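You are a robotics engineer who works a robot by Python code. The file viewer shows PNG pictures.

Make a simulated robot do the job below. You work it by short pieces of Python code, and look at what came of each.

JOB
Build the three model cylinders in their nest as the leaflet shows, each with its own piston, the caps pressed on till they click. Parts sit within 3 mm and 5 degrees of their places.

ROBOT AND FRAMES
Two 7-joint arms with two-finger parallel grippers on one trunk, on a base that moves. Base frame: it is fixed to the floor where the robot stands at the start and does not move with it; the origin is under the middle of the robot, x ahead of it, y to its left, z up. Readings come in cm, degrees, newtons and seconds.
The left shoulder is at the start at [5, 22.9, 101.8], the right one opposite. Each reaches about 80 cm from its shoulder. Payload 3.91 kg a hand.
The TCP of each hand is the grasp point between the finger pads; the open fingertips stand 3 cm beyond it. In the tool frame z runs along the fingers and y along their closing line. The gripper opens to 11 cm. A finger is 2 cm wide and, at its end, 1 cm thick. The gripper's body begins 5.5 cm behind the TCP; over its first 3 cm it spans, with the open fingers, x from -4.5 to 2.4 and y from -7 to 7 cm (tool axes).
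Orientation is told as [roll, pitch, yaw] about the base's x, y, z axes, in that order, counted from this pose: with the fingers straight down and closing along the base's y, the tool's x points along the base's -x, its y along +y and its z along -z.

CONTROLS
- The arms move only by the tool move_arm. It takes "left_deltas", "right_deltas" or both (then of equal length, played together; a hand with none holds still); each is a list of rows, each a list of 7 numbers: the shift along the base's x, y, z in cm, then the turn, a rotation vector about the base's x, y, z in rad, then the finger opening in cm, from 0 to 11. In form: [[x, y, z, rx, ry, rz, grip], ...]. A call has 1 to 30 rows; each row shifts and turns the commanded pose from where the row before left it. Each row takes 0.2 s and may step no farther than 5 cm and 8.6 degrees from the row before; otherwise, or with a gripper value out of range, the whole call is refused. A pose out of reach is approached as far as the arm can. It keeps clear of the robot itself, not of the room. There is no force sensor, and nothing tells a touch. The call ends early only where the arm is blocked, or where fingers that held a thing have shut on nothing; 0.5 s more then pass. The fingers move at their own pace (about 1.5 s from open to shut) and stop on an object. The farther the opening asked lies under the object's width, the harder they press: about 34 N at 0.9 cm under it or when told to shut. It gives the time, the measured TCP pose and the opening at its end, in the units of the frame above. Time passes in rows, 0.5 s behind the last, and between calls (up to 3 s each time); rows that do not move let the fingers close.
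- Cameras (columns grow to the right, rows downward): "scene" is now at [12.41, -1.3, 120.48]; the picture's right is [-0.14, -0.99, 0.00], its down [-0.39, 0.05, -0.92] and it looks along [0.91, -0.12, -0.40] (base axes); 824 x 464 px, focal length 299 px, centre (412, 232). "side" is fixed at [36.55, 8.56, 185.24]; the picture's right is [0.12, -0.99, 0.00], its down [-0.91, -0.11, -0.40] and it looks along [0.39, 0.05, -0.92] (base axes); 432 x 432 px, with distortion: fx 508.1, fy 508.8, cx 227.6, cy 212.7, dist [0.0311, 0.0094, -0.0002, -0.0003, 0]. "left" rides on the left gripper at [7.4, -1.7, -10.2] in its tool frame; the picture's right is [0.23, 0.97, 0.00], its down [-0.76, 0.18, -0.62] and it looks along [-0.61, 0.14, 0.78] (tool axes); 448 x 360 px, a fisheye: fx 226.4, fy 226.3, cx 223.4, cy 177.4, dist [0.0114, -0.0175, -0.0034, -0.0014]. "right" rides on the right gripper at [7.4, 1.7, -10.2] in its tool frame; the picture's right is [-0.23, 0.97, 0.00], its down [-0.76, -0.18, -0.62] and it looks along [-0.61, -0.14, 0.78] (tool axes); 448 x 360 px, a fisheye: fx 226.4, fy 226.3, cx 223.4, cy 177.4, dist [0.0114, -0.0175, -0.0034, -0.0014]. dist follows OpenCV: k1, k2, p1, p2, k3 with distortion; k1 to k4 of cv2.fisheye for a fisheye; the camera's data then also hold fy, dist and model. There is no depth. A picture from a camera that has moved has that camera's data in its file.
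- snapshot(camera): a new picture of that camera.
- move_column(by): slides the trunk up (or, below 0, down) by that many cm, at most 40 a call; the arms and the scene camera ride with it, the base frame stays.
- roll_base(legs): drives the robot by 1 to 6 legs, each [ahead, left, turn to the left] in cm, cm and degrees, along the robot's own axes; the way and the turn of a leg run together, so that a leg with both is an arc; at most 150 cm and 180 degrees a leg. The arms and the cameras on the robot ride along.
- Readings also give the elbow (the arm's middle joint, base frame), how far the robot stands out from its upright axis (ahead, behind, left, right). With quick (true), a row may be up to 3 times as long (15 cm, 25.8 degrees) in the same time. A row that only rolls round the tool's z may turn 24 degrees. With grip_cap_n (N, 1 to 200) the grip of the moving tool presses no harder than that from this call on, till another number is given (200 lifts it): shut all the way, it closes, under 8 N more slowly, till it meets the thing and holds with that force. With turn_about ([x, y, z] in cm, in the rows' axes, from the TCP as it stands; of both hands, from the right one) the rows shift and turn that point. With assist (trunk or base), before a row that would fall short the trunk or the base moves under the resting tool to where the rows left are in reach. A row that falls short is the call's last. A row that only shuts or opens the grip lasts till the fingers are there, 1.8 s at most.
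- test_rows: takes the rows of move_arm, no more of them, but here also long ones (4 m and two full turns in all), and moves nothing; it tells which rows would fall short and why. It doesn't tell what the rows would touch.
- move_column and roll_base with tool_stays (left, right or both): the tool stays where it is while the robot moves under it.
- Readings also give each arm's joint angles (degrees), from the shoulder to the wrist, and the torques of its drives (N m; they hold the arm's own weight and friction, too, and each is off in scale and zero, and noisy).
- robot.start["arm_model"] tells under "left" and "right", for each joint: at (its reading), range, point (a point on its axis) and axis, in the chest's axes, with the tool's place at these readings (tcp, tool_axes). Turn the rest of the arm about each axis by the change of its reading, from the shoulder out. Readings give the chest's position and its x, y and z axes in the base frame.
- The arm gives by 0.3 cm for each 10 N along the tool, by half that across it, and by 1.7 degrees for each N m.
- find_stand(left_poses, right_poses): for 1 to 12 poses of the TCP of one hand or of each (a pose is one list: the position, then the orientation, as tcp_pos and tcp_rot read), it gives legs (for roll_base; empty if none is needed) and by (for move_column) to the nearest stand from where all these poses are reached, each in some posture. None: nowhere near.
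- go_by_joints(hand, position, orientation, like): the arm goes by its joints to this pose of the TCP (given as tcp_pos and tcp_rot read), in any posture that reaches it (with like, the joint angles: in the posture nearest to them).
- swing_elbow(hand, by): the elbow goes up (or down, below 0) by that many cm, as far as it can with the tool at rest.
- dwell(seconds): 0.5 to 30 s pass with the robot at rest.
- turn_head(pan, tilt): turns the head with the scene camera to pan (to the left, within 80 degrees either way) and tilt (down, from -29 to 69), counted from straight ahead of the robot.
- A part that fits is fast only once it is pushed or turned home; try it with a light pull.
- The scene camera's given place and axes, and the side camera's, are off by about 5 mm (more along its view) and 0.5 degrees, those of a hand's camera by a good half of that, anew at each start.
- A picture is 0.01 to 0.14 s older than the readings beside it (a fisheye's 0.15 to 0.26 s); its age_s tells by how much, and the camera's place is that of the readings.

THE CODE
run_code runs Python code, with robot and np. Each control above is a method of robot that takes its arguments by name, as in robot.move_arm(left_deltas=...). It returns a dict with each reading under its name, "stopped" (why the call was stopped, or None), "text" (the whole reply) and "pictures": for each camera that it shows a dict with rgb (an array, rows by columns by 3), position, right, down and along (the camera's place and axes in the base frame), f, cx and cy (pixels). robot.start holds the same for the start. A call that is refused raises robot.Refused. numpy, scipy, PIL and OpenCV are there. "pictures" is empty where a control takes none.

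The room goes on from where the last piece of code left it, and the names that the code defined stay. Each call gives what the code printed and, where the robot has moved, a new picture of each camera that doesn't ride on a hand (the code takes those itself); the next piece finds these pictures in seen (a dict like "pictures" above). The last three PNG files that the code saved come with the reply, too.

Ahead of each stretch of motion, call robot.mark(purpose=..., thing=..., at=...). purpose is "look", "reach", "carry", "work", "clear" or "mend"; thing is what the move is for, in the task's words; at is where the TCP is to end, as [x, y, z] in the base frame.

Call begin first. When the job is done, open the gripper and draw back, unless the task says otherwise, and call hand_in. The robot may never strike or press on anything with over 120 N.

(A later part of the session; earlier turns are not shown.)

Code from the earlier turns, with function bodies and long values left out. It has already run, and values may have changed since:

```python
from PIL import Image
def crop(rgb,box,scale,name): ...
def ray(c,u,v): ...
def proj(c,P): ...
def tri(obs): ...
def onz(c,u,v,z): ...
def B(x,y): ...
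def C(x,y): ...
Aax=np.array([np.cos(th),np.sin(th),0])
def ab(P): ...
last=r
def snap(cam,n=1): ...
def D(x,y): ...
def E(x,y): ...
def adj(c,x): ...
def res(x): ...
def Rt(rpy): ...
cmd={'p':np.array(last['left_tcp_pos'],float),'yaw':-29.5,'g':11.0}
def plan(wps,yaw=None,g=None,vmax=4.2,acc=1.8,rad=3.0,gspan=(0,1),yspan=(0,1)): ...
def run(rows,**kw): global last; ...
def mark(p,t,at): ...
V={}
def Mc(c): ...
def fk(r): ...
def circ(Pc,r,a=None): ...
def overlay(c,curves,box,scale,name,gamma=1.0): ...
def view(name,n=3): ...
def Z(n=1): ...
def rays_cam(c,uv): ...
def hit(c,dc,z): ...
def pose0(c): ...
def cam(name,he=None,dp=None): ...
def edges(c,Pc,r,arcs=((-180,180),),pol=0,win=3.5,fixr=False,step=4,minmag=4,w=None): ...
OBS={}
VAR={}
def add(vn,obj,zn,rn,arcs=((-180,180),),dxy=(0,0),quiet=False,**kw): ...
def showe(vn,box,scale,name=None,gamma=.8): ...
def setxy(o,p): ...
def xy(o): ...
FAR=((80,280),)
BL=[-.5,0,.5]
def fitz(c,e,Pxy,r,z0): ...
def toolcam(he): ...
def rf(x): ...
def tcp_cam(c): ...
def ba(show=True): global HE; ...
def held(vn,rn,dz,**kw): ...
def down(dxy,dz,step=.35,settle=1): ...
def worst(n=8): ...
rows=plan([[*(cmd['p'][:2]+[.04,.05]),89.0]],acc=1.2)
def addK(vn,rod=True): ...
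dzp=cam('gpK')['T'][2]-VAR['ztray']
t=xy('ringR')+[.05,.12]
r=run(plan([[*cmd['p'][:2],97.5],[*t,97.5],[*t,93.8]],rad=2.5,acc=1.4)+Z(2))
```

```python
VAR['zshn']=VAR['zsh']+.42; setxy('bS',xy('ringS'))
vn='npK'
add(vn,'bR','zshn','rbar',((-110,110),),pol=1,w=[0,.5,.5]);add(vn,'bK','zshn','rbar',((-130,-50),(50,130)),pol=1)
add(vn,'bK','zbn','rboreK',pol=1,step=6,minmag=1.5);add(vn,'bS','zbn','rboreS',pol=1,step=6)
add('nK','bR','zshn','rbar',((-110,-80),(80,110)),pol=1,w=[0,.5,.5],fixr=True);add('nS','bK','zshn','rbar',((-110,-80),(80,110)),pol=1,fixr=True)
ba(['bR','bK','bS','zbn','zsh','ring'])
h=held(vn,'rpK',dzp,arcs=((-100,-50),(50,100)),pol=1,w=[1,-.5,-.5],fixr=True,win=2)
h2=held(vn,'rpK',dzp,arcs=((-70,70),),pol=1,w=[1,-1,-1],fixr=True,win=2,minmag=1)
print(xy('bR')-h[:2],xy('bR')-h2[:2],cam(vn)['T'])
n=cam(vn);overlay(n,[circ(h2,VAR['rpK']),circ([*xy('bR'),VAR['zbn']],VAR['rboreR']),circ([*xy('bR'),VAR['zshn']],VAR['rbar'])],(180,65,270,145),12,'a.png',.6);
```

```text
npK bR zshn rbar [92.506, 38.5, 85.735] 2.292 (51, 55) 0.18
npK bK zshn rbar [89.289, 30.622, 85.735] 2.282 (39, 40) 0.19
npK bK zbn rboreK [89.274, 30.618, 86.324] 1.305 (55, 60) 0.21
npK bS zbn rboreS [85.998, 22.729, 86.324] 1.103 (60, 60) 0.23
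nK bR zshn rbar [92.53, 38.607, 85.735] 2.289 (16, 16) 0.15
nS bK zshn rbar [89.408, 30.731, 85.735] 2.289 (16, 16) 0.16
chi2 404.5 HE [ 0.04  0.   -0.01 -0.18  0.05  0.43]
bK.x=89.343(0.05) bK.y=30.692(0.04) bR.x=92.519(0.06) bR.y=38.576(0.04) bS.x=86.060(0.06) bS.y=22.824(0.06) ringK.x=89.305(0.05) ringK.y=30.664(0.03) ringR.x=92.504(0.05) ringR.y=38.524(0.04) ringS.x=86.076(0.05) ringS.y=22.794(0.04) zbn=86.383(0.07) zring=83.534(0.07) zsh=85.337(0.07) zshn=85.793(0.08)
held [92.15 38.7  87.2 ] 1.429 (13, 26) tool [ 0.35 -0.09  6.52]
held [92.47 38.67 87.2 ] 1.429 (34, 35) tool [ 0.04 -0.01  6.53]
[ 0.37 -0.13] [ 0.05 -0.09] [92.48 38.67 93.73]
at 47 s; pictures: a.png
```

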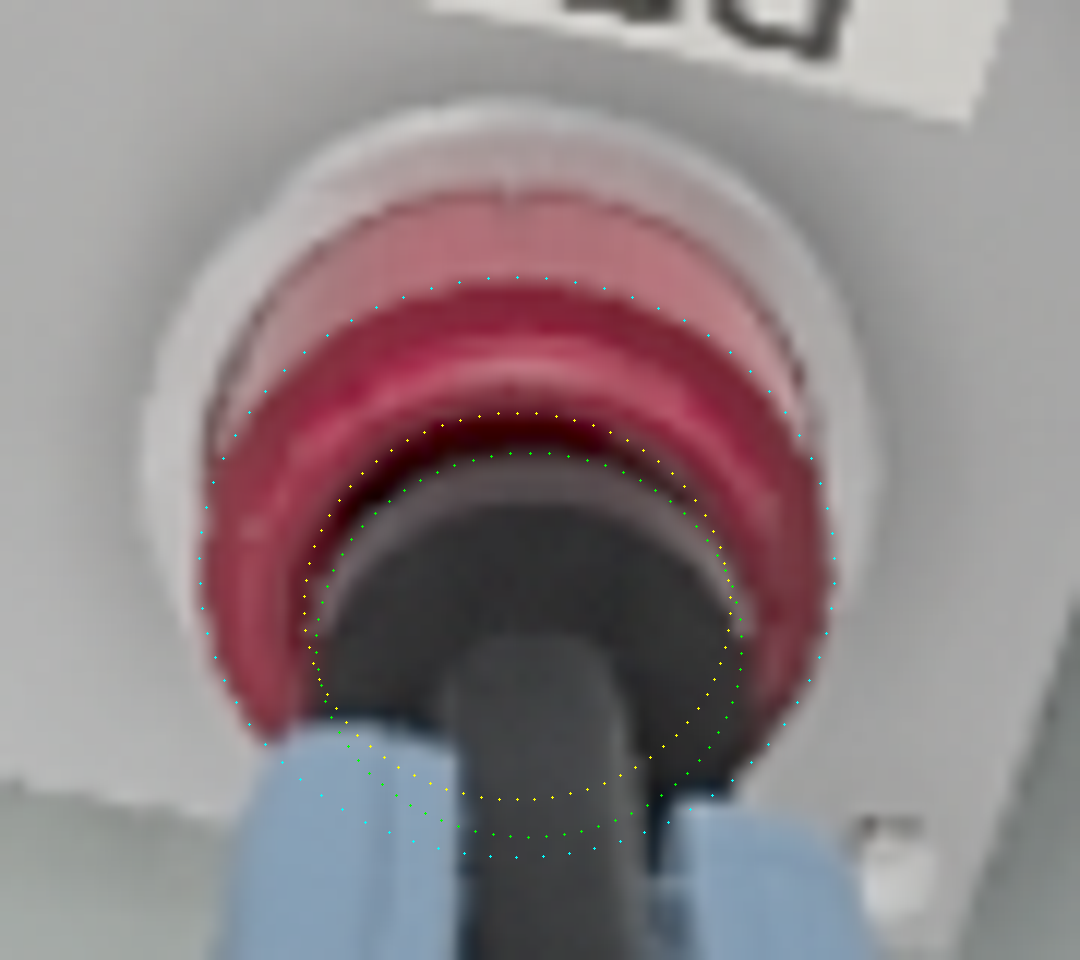

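```python
def nestobs(vn,tgt,show=False):
    # edges of the barrels beside the target fix the hand's pose for this picture
    if tgt!='bK' : add(vn,'bK','zshn','rbar',((-110,-70),(70,110)),pol=1,fixr=True,quiet=True)
    if tgt=='bK': add(vn,'bR','zshn','rbar',((-110,-70),(70,110)),pol=1,w=[0,.5,.5],fixr=True,quiet=True)
    for k in FREE:
        if k==tgt: continue
        add(vn,k,'zbn','rbore'+k[1],pol=1,step=6,minmag=1.5,w=[1,0,0],win=2.5,quiet=True)
FREE=['bK','bS']
def local(vn,k,arcs=((-110,110),),**kw):
    f=add(vn,k,'zshn','rbar',arcs,fixr=True,quiet=True,**kw); ba(False)
    f=edges(cam(vn),[*xy(k),VAR['zshn']],VAR['rbar'],arcs,fixr=True,**kw); print('local',k,f['P'],f['n'],'map',xy(k)); return f['P'][:2]
r=down((.06,-.09),-.55,step=.3); vn='npK2'; c=view(vn); nestobs(vn,'bR'); b=local(vn,'bR',pol=1,w=[0,.5,.5])
n=cam(vn);h=n['T']+n['R']@np.array([.02,0,dzp]); d=b-h[:2];print(h,d)
ims=[overlay(n,[],(180,65,270,145),7,None,.6)]
if np.linalg.norm(d)<.07:
    r=run([[d[0]*.7,d[1]*.7,-.25,0,0,0,0],[0,0,-.3,0,0,0,0],[0,0,-.35,0,0,0,0]]); c=view('npK3'); ims.append(overlay(c,[],(180,65,270,145),7,None,.6))
Image.fromarray(np.hstack(ims)).save('a.png')
```

```text
n 3 stopped None t 47.2 cmd [92.62 38.56 93.25] -22.5 got [92.61, 38.53, 93.1] [0.0, -0.2, -22.6] w 1.1
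   q [102.3, 87.4, -83.8, 74.2, 85.4, -107.8, -6.9] tau [6.47, -2.58, 5.78, -0.01, 0.05, 0.04, 0.05] elbow [64.57, 44.2, 103.34] chest [30.65, 1.65, 102.05]
npK2 cmd [92.62 38.56 93.25] read [92.61 38.53 93.1 ] [  0.   -0.2 -22.6] cam [92.59 38.54 93.14] [  0.02  -0.18 -22.69] fk [92.48 38.52 93.06] [ -0.03  -0.13 -22.57]
chi2 439.0 HE [ 0.04  0.   -0.01 -0.17  0.02  0.41]
local bR [92.54 38.55 85.75] (51, 55) map [92.53 38.56]
[92.52 38.56 86.74] [ 0.02 -0.01]
n 3 stopped None t 48.2 cmd [92.63 38.55 92.35] -22.5 got [92.52, 38.56, 92.35] [0.0, -0.2, -22.6] w 1.1
   q [101.3, 88.0, -84.4, 75.1, 86.0, -106.2, -6.6] tau [5.99, -2.54, 5.78, -0.13, 0.12, 0.06, -0.01] elbow [64.28, 44.42, 102.9] chest [30.64, 1.66, 102.05]
npK3 cmd [92.63 38.55 92.35] read [92.52 38.56 92.35] [  0.   -0.2 -22.6] cam [92.52 38.43 92.27] [ -0.08  -0.19 -22.65] fk [92.42 38.42 92.19] [ -0.04  -0.23 -22.71]
at 48 s; pictures: scene, side, a.png
```

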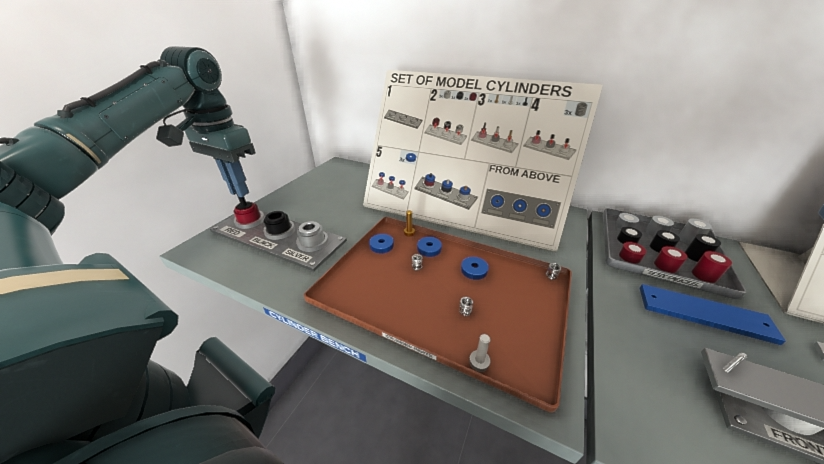

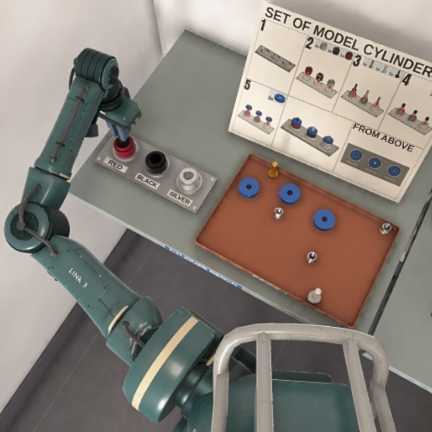

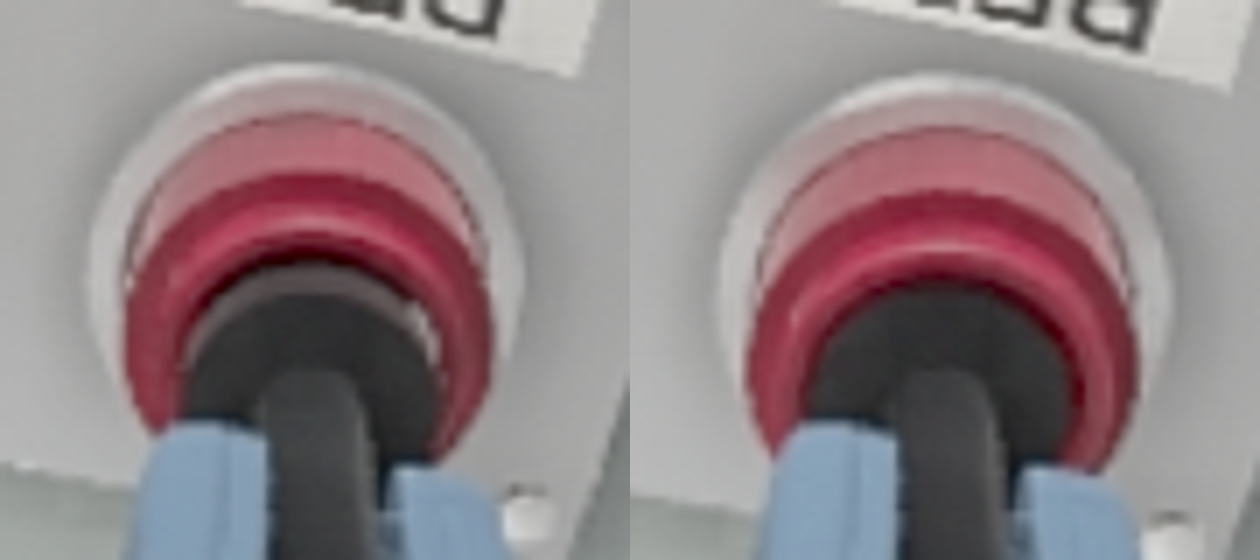

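```python
r=run([[.02,.03,-.6,0,0,0,0],[0,0,-.8,0,0,0,0],[0,0,-.7,0,0,0,0],[0,0,-.4,0,0,0,0]]); c=view('npK4')
overlay(c,[],(160,75,290,185),8,'a.png',.6);
```

```text
n 4 stopped None t 49.4 cmd [92.65 38.58 89.85] -22.5 got [92.45, 38.55, 89.88] [0.0, -0.2, -22.6] w 1.1
   q [98.4, 89.2, -85.9, 76.5, 87.2, -101.9, -6.1] tau [6.06, -1.27, 5.81, 0.33, 0.11, 0.09, 0.04] elbow [63.64, 44.99, 102.64] chest [30.64, 1.66, 102.05]
npK4 cmd [92.65 38.58 89.85] read [92.45 38.55 89.88] [  0.   -0.2 -22.6] cam [92.49 38.38 89.9 ] [ -0.06  -0.16 -22.67] fk [92.41 38.38 89.78] [ -0.02  -0.28 -22.67]
at 49 s; pictures: scene, side, a.png
```

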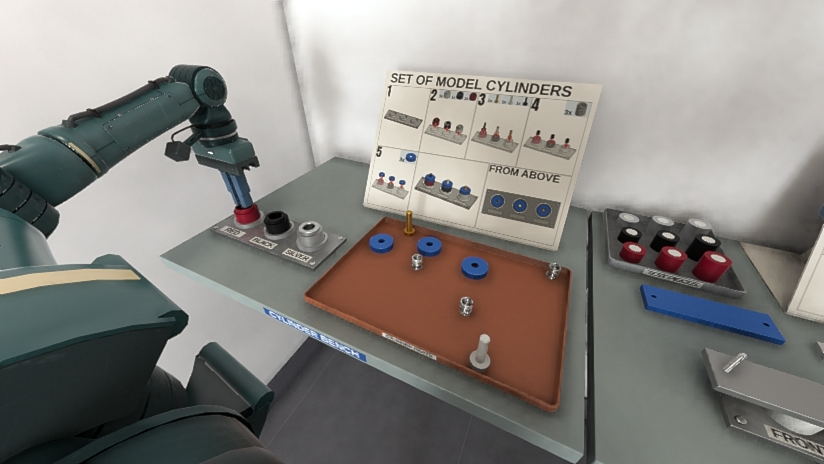

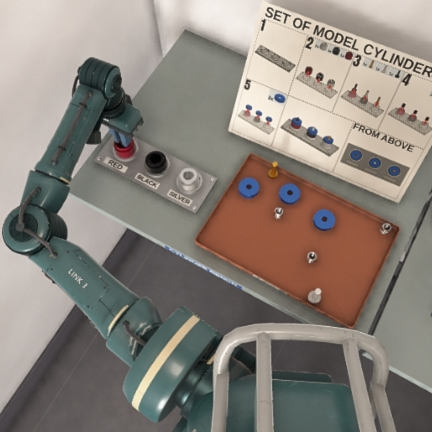

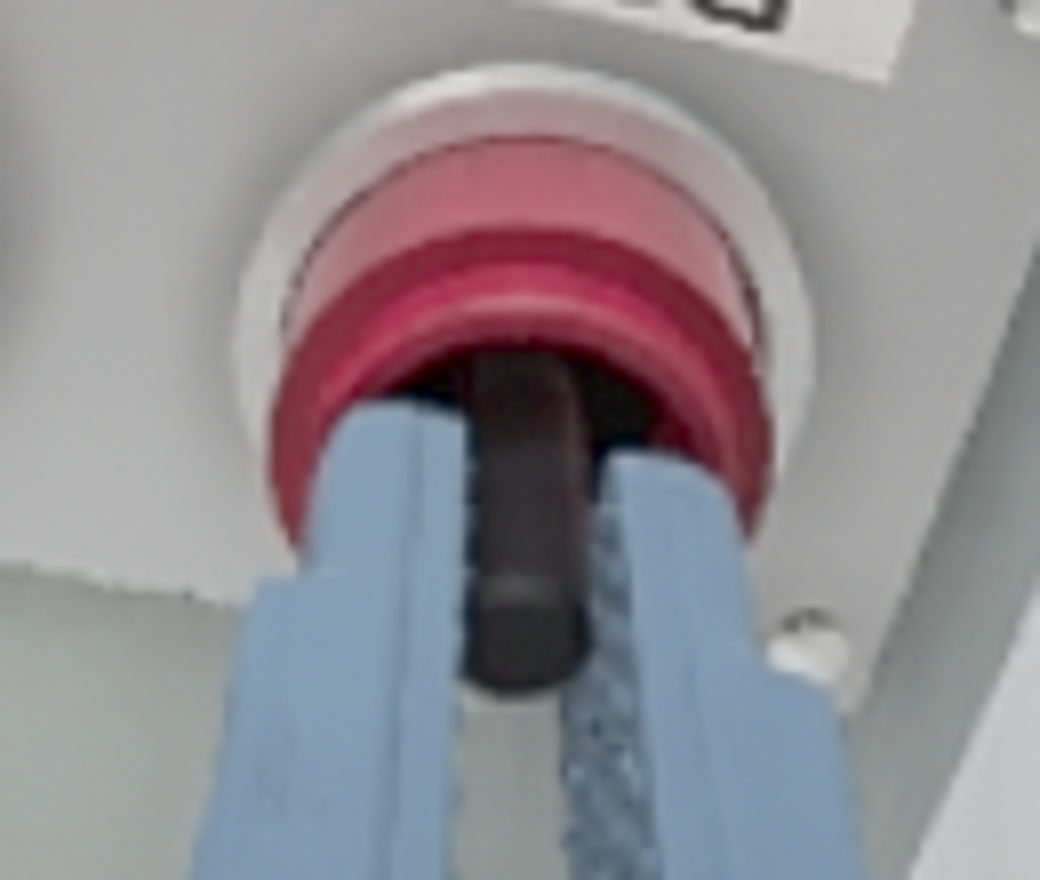

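```python
mark('clear','black piston',cmd['p']+[0,0,5])
r=run([[0,0,0,0,0,0,3.0]]); c=view('npK5')
n=cam('npK5'); fb=edges(n,[*xy('bR'),VAR['zshn']],VAR['rbar'],((-60,60),),fixr=True,pol=1,w=[0,.5,.5]); f=edges(n,[*fb['P'][:2],88.4],VAR['rrod'],FAR,fixr=True,pol=1,step=10); print(fb['P'],f['P'],fitz(n,f['e'],fb['P'][:2],VAR['rrod'],88.4))
im=overlay(c,[],(160,75,290,185),6,'b.png',.6)
t=xy('pisW')+[.05,.1]
mark('reach','white piston',[*t,89])
r=run(plan([[*cmd['p'][:2],95],[*t,95],[*t,91.8]],rad=2.5,acc=1.6)+Z(1)); c=view('hpW')
add('hpW','pisW','zpt','rrod',FAR,pol=-1,step=10);add('hpW','pisW','zph','rpW',((-130,-80),(80,130)),pol=-1,step=6)
add('hpW','cap3','ztray','rcap',((-70,70),),pol=-1,w=BL,step=8,fixr=True) if proj(cam('hpW'),[*xy('cap3'),82.4])[0,1]<0 else None
ba(['pis','zp','rp'])
showe('hpW',(0,0,448,260),3.5,'a.png',gamma=.8);print(xy('pisW'),cam('hpW')['T'])
```

```text
n 1 stopped None t 50.2 cmd [92.65 38.58 89.85] -22.5 got [92.45, 38.54, 89.86] [0.0, -0.2, -22.6] w 2.99
   q [98.4, 89.2, -85.9, 76.5, 87.2, -101.9, -6.1] tau [6.41, -1.27, 6.04, 0.16, 0.05, -0.01, 0.01] elbow [63.64, 44.99, 102.64] chest [30.64, 1.65, 102.05]
npK5 cmd [92.65 38.58 89.85] read [92.45 38.54 89.86] [  0.   -0.2 -22.6] cam [92.49 38.37 89.89] [ -0.06  -0.15 -22.67] fk [92.41 38.37 89.78] [ -0.02  -0.28 -22.67]
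[92.46 38.47 85.75] [92.48 38.42 88.4 ] 88.43959605794649
n 18 stopped None t 54.3 cmd [63.35 -6.23 91.8 ] -22.5 got [63.35, -5.97, 91.77] [0.0, -0.2, -22.6] w 2.99
   q [103.5, 35.5, -85.7, 125.7, 105.8, -93.4, 97.9] tau [10.53, 0.93, 5.66, -1.72, 0.05, 0.05, -0.02] elbow [76.72, 20.85, 108.72] chest [30.65, 1.66, 102.09]
hpW cmd [63.35 -6.23 91.8 ] read [63.35 -5.97 91.77] [  0.   -0.2 -22.6] cam [63.31 -6.11 91.67] [  0.04  -0.29 -22.67] fk [63.15 -6.02 91.7 ] [  0.04  -0.24 -22.73]
hpW pisW zpt rrod [63.441, -6.317, 87.564] 0.513 (19, 20) 0.23
hpW pisW zph rpW [63.292, -6.332, 83.268] 1.255 (18, 18) 0.11
chi2 467.9 HE [ 0.04  0.   -0.01 -0.16  0.04  0.42]
pisG.x=90.328(0.11) pisG.y=4.409(0.05) pisK.x=73.282(0.04) pisK.y=5.933(0.03) pisW.x=63.311(0.04) pisW.y=-6.312(0.04) rpG=0.957(0.07) rpK=1.428(0.01) rpW=1.251(0.01) zph=83.270(0.07) zpt=87.576(0.06)
[63.31 -6.31] [63.24 -6.04 91.72]
at 54 s; pictures: scene, side, b.png, a.png
```

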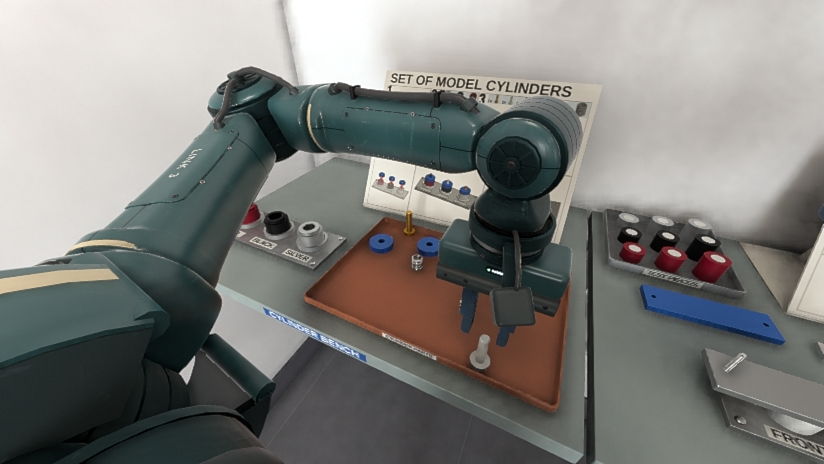

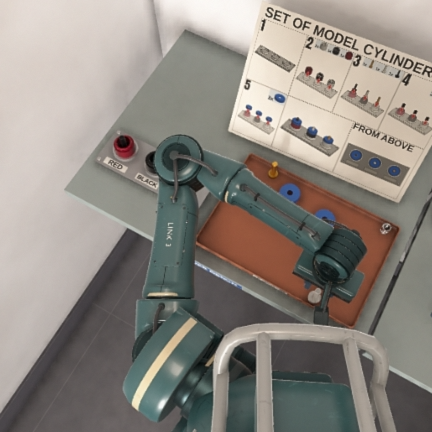

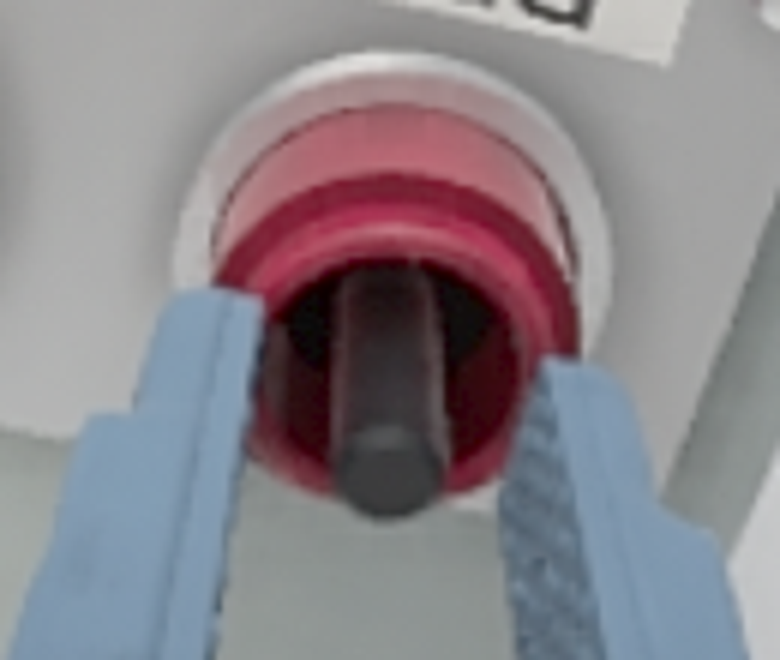

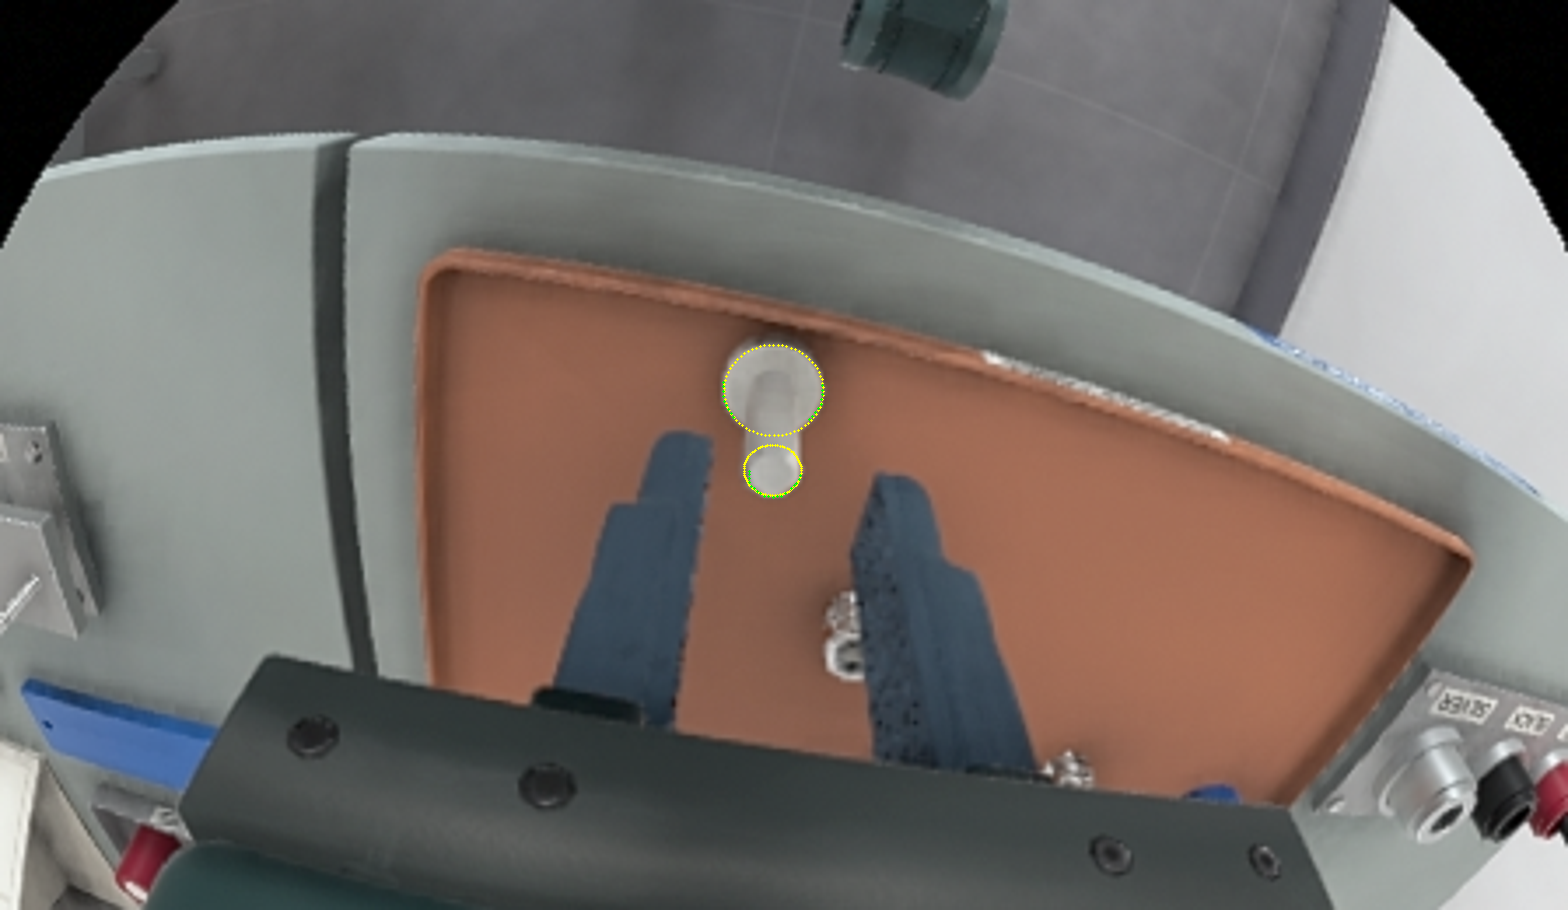

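```python
del OBS[('hpW','pisW','zpt','rrod')]
r=run(plan([[*(cmd['p'][:2]+[.05,-.17]),89.0]],acc=1.2)); c=view('gpW0')
add('gpW0','pisW','zph','rpW',((-130,-70),(70,130)),pol=-1,step=6);ba(False)
n=cam('gpW0');d=n['R'].T@(np.r_[xy('pisW'),86.5]-n['T']);print(d)
assert abs(d[1])<.16
r=run([[0,0,0,0,0,0,0]],grip_cap_n=20); c=view('gpW')
dzp=(n['T'][2]+cam('gpW')['T'][2])/2-VAR['ztray'];print(dzp)
held('gpW0','rpW',dzp-(VAR['zph']-VAR['ztray']),arcs=((-130,-70),(70,130)),pol=-1,fixr=True)
for vn in('gpW0','gpW'):
    held(vn,'rpW',dzp,arcs=((-70,70),),pol=-1,w=[-1,0,1],fixr=True,minmag=1)
Image.fromarray(np.hstack([overlay(V[k],[],(170,85,280,175),7,None,.9) for k in('gpW0','gpW')])).save('a.png')
```

```text
n 3 stopped None t 55.3 cmd [63.4 -6.4 89. ] -22.5 got [63.52, -6.21, 88.92] [0.0, -0.2, -22.6] w 2.99
   q [100.3, 35.3, -88.3, 126.3, 101.1, -91.2, 98.2] tau [11.53, 1.08, 5.68, -1.21, 0.13, -0.01, 0.06] elbow [76.68, 20.41, 107.19] chest [30.64, 1.66, 102.09]
gpW0 cmd [63.4 -6.4 89. ] read [63.52 -6.21 88.92] [  0.   -0.2 -22.6] cam [63.48 -6.26 89.03] [ -0.17  -0.19 -22.69] fk [63.34 -6.34 88.89] [  0.    -0.21 -22.59]
gpW0 pisW zph rpW [63.336, -6.277, 83.27] 1.262 (20, 20) 0.18
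chi2 443.4 HE [ 0.04  0.   -0.01 -0.16  0.02  0.41]
[ 0.1  -0.05  2.43]
n 1 stopped None t 56.7 cmd [63.4 -6.4 89. ] -22.5 got [63.52, -6.21, 88.93] [0.0, -0.2, -22.6] w 1.09
   q [100.3, 35.3, -88.3, 126.3, 101.1, -91.1, 98.2] tau [11.11, 0.58, 5.62, -1.23, 0.06, 0.01, 0.03] elbow [76.68, 20.41, 107.19] chest [30.64, 1.65, 102.09]
gpW cmd [63.4 -6.4 89. ] read [63.52 -6.21 88.93] [  0.   -0.2 -22.6] cam [63.48 -6.26 89.03] [ -0.19  -0.21 -22.68] fk [63.33 -6.38 88.89] [ -0.1   -0.19 -22.59]
6.548793146246808
held [63.32 -6.32 83.26] 1.258 (30, 30) tool [ 0.1  -0.04  5.66]
held [63.39 -6.32 82.38] 1.258 (28, 35) tool [ 0.04 -0.01  6.55]
held [63.34 -6.32 82.4 ] 1.258 (24, 35) tool [ 0.09 -0.05  6.55]
at 57 s; pictures: scene, side, a.png
```

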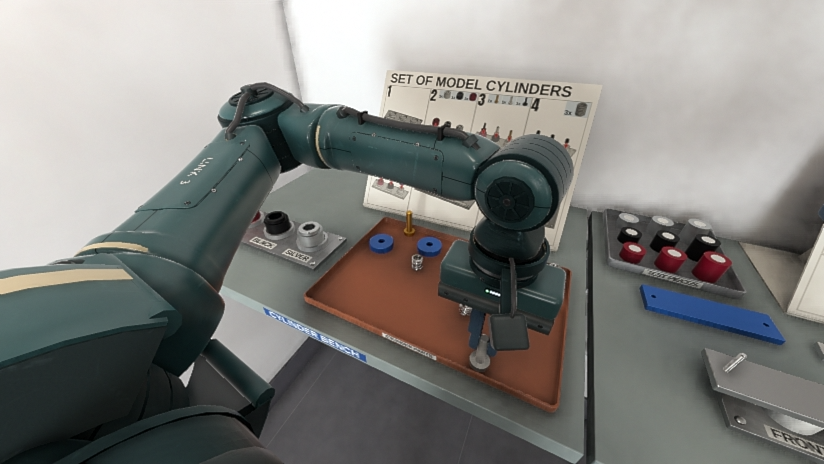

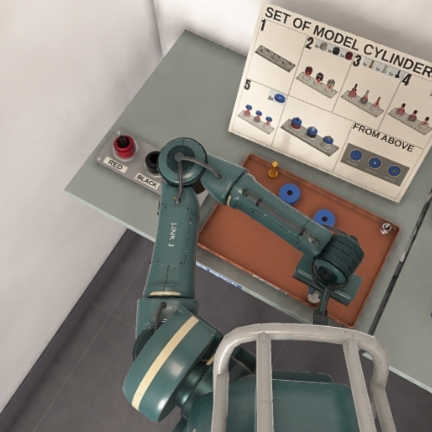

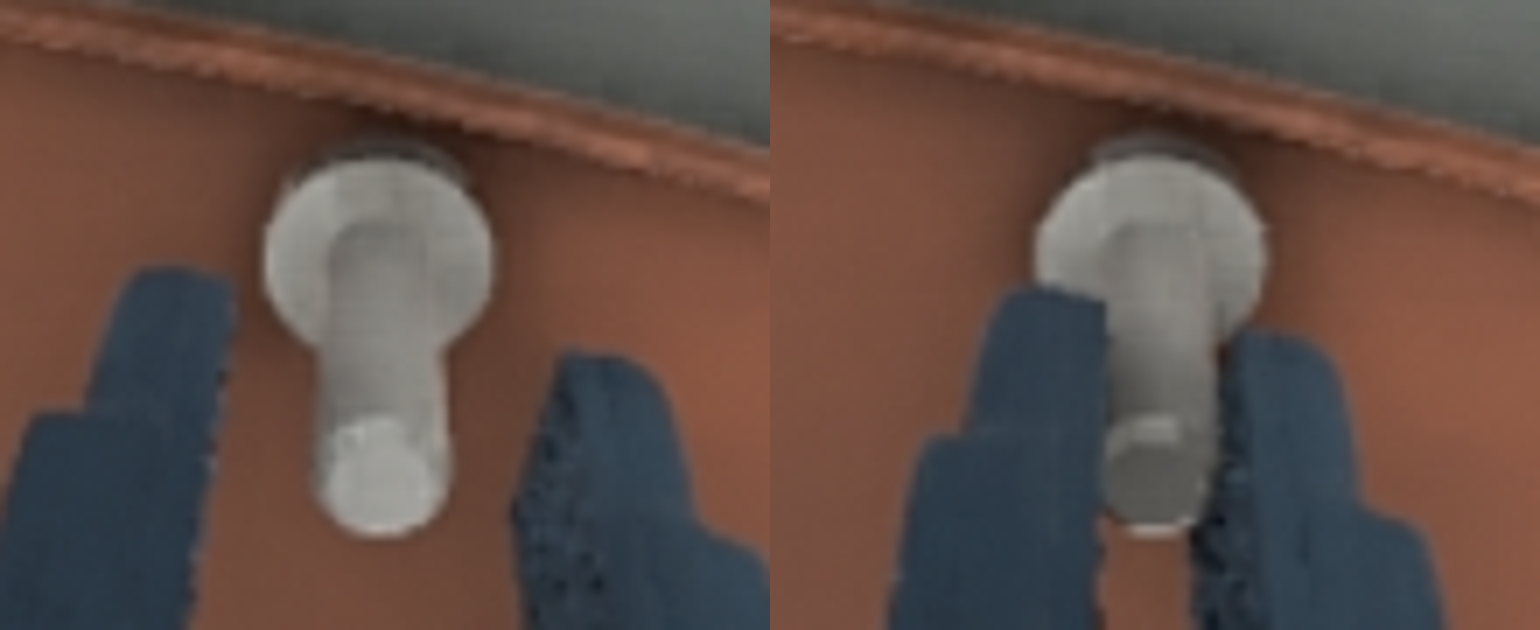

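```python
t=xy('bK')+[.05,.08]+.12*Aax[:2]
mark('carry','white piston',[*t,89.85])
r=run(plan([[*cmd['p'][:2],97],[*t,97],[*t,93.6]],rad=2.5,acc=1.4)+Z(2)); vn='npW'; c=view(vn)
# the red barrel may have shifted in its ring: give it a new name
setxy('bR2',xy('bR'))
def nestobs(vn,tgt):
    for k,w in((RK['R'],[0,.5,.5]),(RK['K'],None)):
        if k[1]!=tgt: add(vn,k,'zshn','rbar',((-110,-70),(70,110)),pol=1,w=w,fixr=True,quiet=True)
    for k in FREE:
        if k!=tgt: add(vn,RK[k],'zbn','rbore'+k,pol=1,step=6,minmag=1.5,w=[1,0,0],win=2.5,quiet=True)
RK={'R':'bR2','K':'bK','S':'bS'};FREE=['S']
nestobs(vn,'K'); b=local(vn,'bK',pol=1)
hh=VAR['zph']-VAR['ztray']
h1=held(vn,'rpW',dzp-hh,arcs=((-100,-70),(70,100)),pol=-1,fixr=True)
h=held(vn,'rpW',dzp,arcs=((-70,70),),pol=-1,fixr=True,win=2);print(b-h[:2],b-h1[:2])
n=cam(vn);overlay(n,[circ(h,VAR['rpW']),circ([*b,VAR['zbn']],VAR['rboreK']),circ([*b,VAR['zshn']],VAR['rbar'])],(180,65,270,145),12,'a.png',.6);
```

```text
n 19 stopped None t 60.8 cmd [89.51 30.73 93.6 ] -22.5 got [89.4, 30.95, 93.48] [0.0, -0.2, -22.6] w 1.09
   q [95.1, 87.9, -76.5, 90.9, 90.5, -108.4, 10.0] tau [7.24, -0.86, 6.24, 0.05, 0.07, -0.01, 0.04] elbow [64.56, 44.61, 102.8] chest [30.65, 1.66, 102.0]
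npW cmd [89.51 30.73 93.6 ] read [89.4  30.95 93.48] [  0.   -0.2 -22.6] cam [89.39 30.82 93.32] [ -0.11  -0.17 -22.68] fk [89.24 30.81 93.32] [ -0.04  -0.19 -22.66]
chi2 459.2 HE [ 0.04  0.   -0.01 -0.17  0.03  0.41]
local bK [89.34 30.71 85.76] (53, 55) map [89.34 30.7 ]
held [89.13 30.86 87.69] 1.258 (16, 16) tool [ 0.24 -0.06  5.66]
held [89.26 30.85 86.81] 1.258 (35, 35) tool [ 0.12 -0.01  6.55]
[ 0.09 -0.14] [ 0.22 -0.15]
at 61 s; pictures: scene, side, a.png
```

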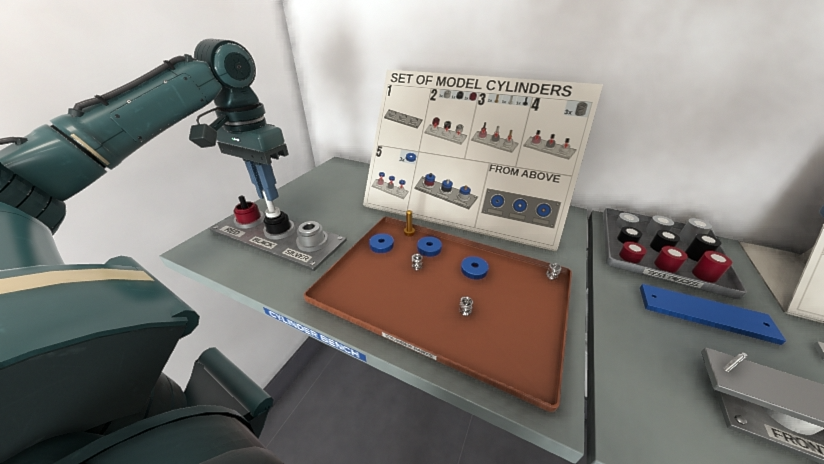

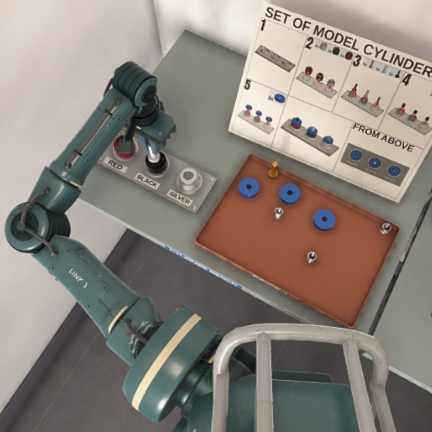

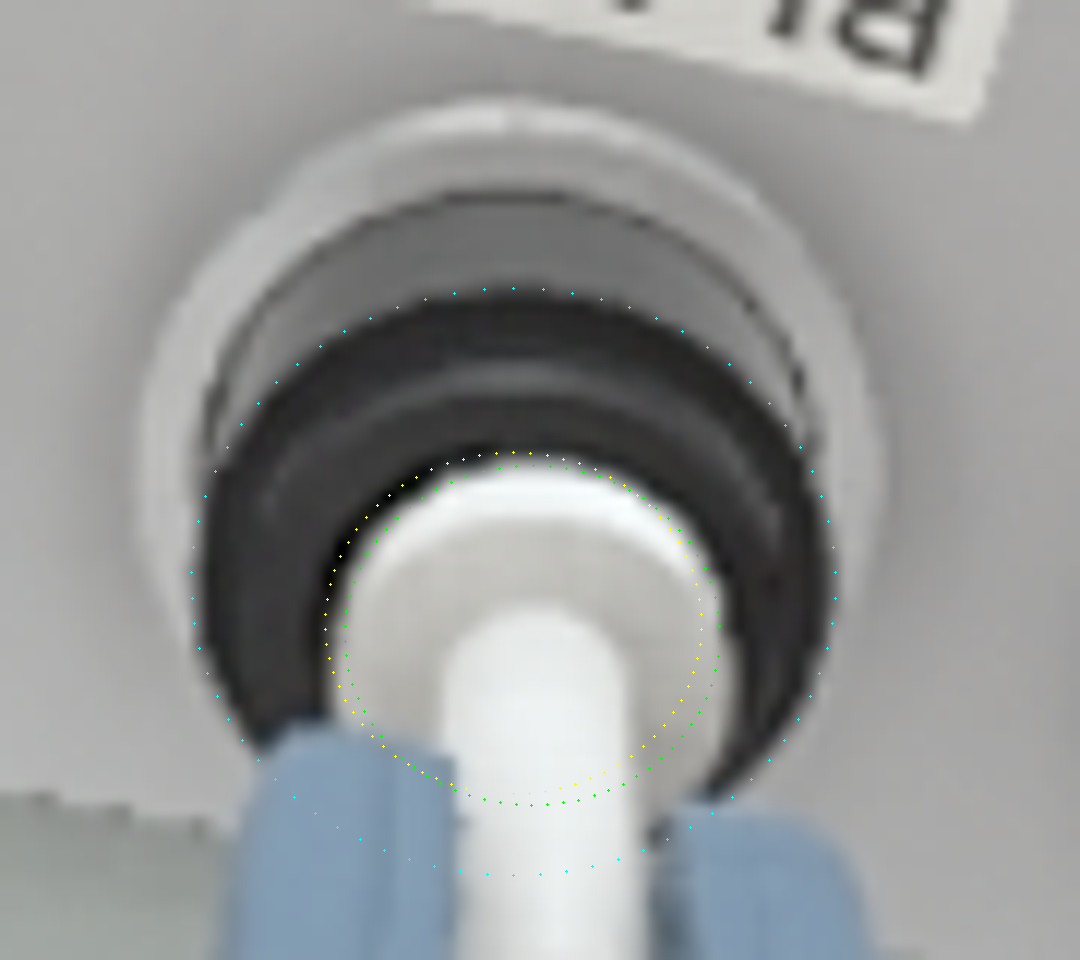

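```python
r=down((.08,-.13),-.16,step=.3); vn='npW2'; c=view(vn); nestobs(vn,'K'); b=local(vn,'bK',pol=1)
h=held(vn,'rpW',dzp,arcs=((-70,70),),pol=-1,fixr=True,win=2); d=b-h[:2];print(d)
ims=[overlay(c,[],(180,65,270,165),6,None,.6)]
def slide(d,zend,vn):
    dz=zend-cam(vn)['T'][2]; rest=dz+.9
    return run([[d[0]*.7,d[1]*.7,-.25,0,0,0,0],[0,0,-.3,0,0,0,0],[0,0,-.35,0,0,0,0]]+[[.01,.01,rest*f,0,0,0,0] for f in(.24,.32,.28,.16)])
if np.linalg.norm(d)<.06:
    r=run([[d[0]*.7,d[1]*.7,-.25,0,0,0,0],[0,0,-.3,0,0,0,0],[0,0,-.35,0,0,0,0]]); c=view('npW3'); ims.append(overlay(c,[],(180,65,270,165),6,None,.6))
Image.fromarray(np.hstack(ims)).save('a.png')
```

```text
n 2 stopped None t 61.2 cmd [89.59 30.6  93.44] -22.5 got [89.35, 30.62, 93.23] [0.0, -0.2, -22.6] w 1.09
   q [95.0, 87.7, -76.6, 90.8, 90.5, -108.2, 10.1] tau [6.49, -0.84, 6.11, -0.47, 0.03, 0.05, -0.01] elbow [64.36, 44.72, 102.78] chest [30.65, 1.65, 102.0]
npW2 cmd [89.59 30.6  93.44] read [89.35 30.62 93.23] [  0.   -0.2 -22.6] cam [89.44 30.65 93.24] [  0.07  -0.15 -22.65] fk [89.33 30.67 93.22] [ -0.06  -0.18 -22.67]
chi2 477.7 HE [ 0.04  0.   -0.01 -0.17  0.03  0.41]
local bK [89.32 30.69 85.75] (50, 55) map [89.33 30.69]
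held [89.29 30.73 86.75] 1.258 (35, 35) tool [ 0.12 -0.01  6.55]
[ 0.03 -0.04]
n 3 stopped None t 62.2 cmd [89.62 30.57 92.54] -22.5 got [89.51, 30.71, 92.56] [-0.1, -0.2, -22.6] w 1.09
   q [94.0, 88.1, -77.1, 91.1, 90.5, -106.7, 10.1] tau [6.41, 0.21, 6.04, 0.07, 0.05, 0.09, 0.07] elbow [64.1, 44.53, 102.74] chest [30.64, 1.65, 102.0]
npW3 cmd [89.62 30.57 92.54] read [89.51 30.71 92.56] [ -0.1  -0.2 -22.6] cam [89.43 30.66 92.44] [  0.03  -0.17 -22.72] fk [89.39 30.71 92.4 ] [ -0.06  -0.19 -22.55]
at 62 s; pictures: scene, side, a.png
```

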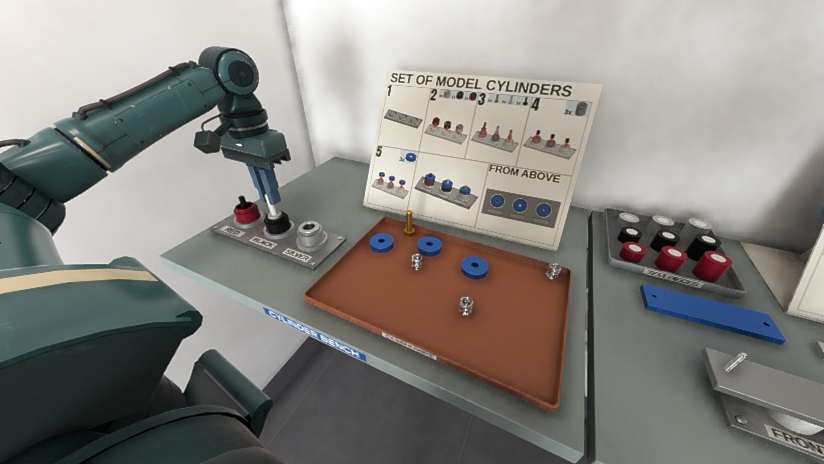

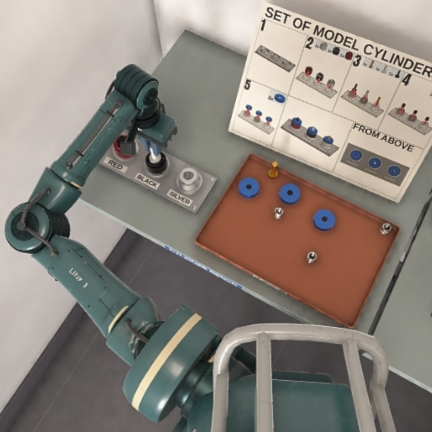

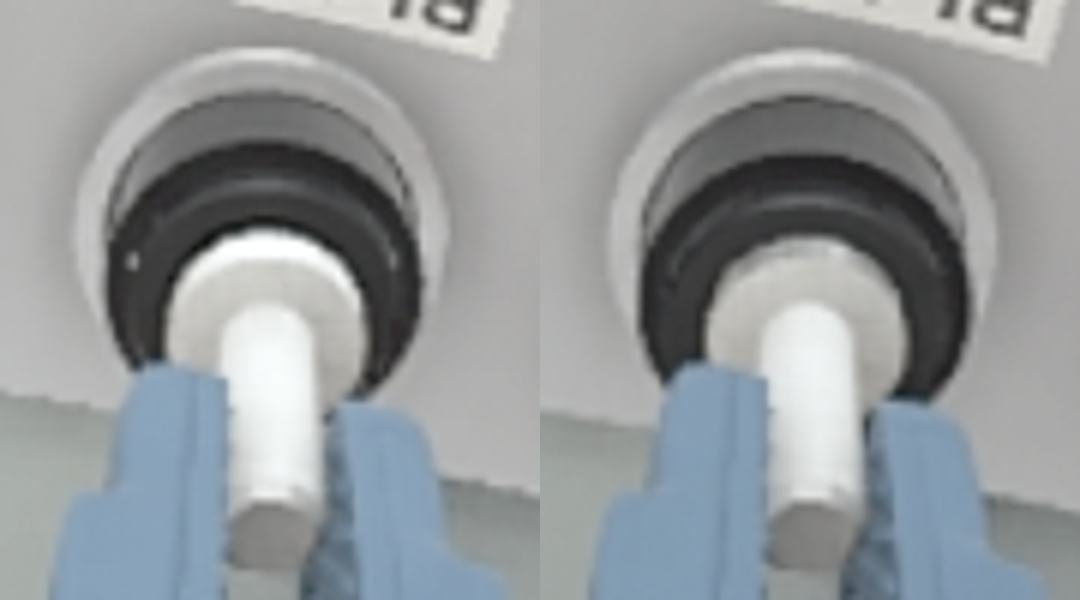

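```python
r=run([[0,0,-.65,0,0,0,0],[0,0,-.85,0,0,0,0],[0,0,-.72,0,0,0,0],[0,0,-.4,0,0,0,0]]); c=view('npW4')
assert r['left_tcp_pos'][2]<90.1 and not r['stopped']
mark('clear','white piston',cmd['p']+[0,0,5])
r=run([[0,0,0,0,0,0,3.0]]); c=view('npW5')
Image.fromarray(np.hstack([overlay(V[k],[],(160,75,290,185),5,None,.6) for k in('npW4','npW5')])).save('b.png')
t=xy('pisG')+[.08,0]
mark('reach','brass piston',[*t,89])
r=run(plan([[*cmd['p'][:2],94.5],[*t,94.5],[*t,91.8]],rad=2.2,acc=1.6)+Z(1)); vn='hpG';c=view(vn)
GW=[0,-1,1]
add(vn,'pisG','zpt','rrod',FAR,pol=1,w=GW,step=10,minmag=1);add(vn,'pisG','zph','rpG',((-125,-70),(70,125)),pol=1,w=GW,step=6,minmag=1)
for k in('cap1','cap2'): add(vn,k,'zcap','rhole',pol=1,w=[0,0,1],win=2.5,step=15); add(vn,k,'ztray','rcap',((-70,70),),pol=-1,w=BL,step=8,fixr=True)
showe(vn,(0,0,448,260),3.5,'a.png',gamma=.8);print(xy('pisG'),cam(vn)['T'])
```

```text
n 4 stopped None t 63.3 cmd [89.62 30.57 89.92] -22.5 got [89.43, 30.59, 89.97] [-0.1, -0.1, -22.6] w 1.09
   q [91.2, 89.0, -78.8, 92.1, 90.6, -102.3, 10.2] tau [6.73, -0.64, 6.57, -0.23, -0.16, 0.51, 0.06] elbow [63.63, 44.78, 102.48] chest [30.62, 1.66, 102.0]
npW4 cmd [89.62 30.57 89.92] read [89.43 30.59 89.97] [ -0.1  -0.1 -22.6] cam [89.49 30.6  90.02] [ -0.14   0.07 -22.62] fk [89.44 30.61 89.91] [ -0.13  -0.09 -22.53]
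n 1 stopped None t 64.1 cmd [89.62 30.57 89.92] -22.5 got [89.72, 30.64, 89.93] [-0.1, -0.1, -22.7] w 2.98
   q [91.2, 88.8, -78.8, 91.9, 90.5, -102.3, 10.1] tau [6.78, 0.98, 6.36, 0.0, 0.09, 0.03, 0.04] elbow [63.93, 44.99, 102.45] chest [30.65, 1.65, 102.0]
npW5 cmd [89.62 30.57 89.92] read [89.72 30.64 89.93] [ -0.1  -0.1 -22.7] cam [89.59 30.56 89.9 ] [ -0.1    0.04 -22.6 ] fk [89.57 30.55 89.9 ] [ -0.07  -0.08 -22.62]
n 12 stopped None t 66.7 cmd [90.41  4.41 91.8 ] -22.5 got [90.2, 4.27, 91.9] [-0.1, -0.1, -22.6] w 2.98
   q [94.0, 52.6, -79.4, 86.5, 91.7, -103.9, 41.3] tau [12.75, 0.7, 6.38, 0.07, 0.04, 0.06, 0.02] elbow [75.44, 29.33, 103.52] chest [30.72, 1.67, 101.85]
hpG cmd [90.41  4.41 91.8 ] read [90.2   4.27 91.9 ] [ -0.1  -0.1 -22.6] cam [90.24  4.23 91.91] [ -0.09  -0.02 -22.61] fk [90.18  4.22 91.9 ] [ -0.04   0.04 -22.6 ]
hpG pisG zpt rrod [90.279, 4.418, 87.568] 0.563 (20, 20) 0.11
hpG pisG zph rpG [90.255, 4.405, 83.273] 1.05 (20, 20) 0.18
hpG cap1 zcap rhole [86.194, 9.417, 83.547] 0.615 (24, 24) 0.14
hpG cap1 ztray rcap [86.226, 9.495, 82.386] 2.269 (18, 18) 0.22
hpG cap2 zcap rhole [85.797, 0.373, 83.547] 0.623 (24, 24) 0.11
hpG cap2 ztray rcap [85.837, 0.294, 82.386] 2.269 (18, 18) 0.24
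[90.33  4.41] [90.19  4.24 91.9 ]
at 67 s; pictures: scene, side, b.png, a.png
```

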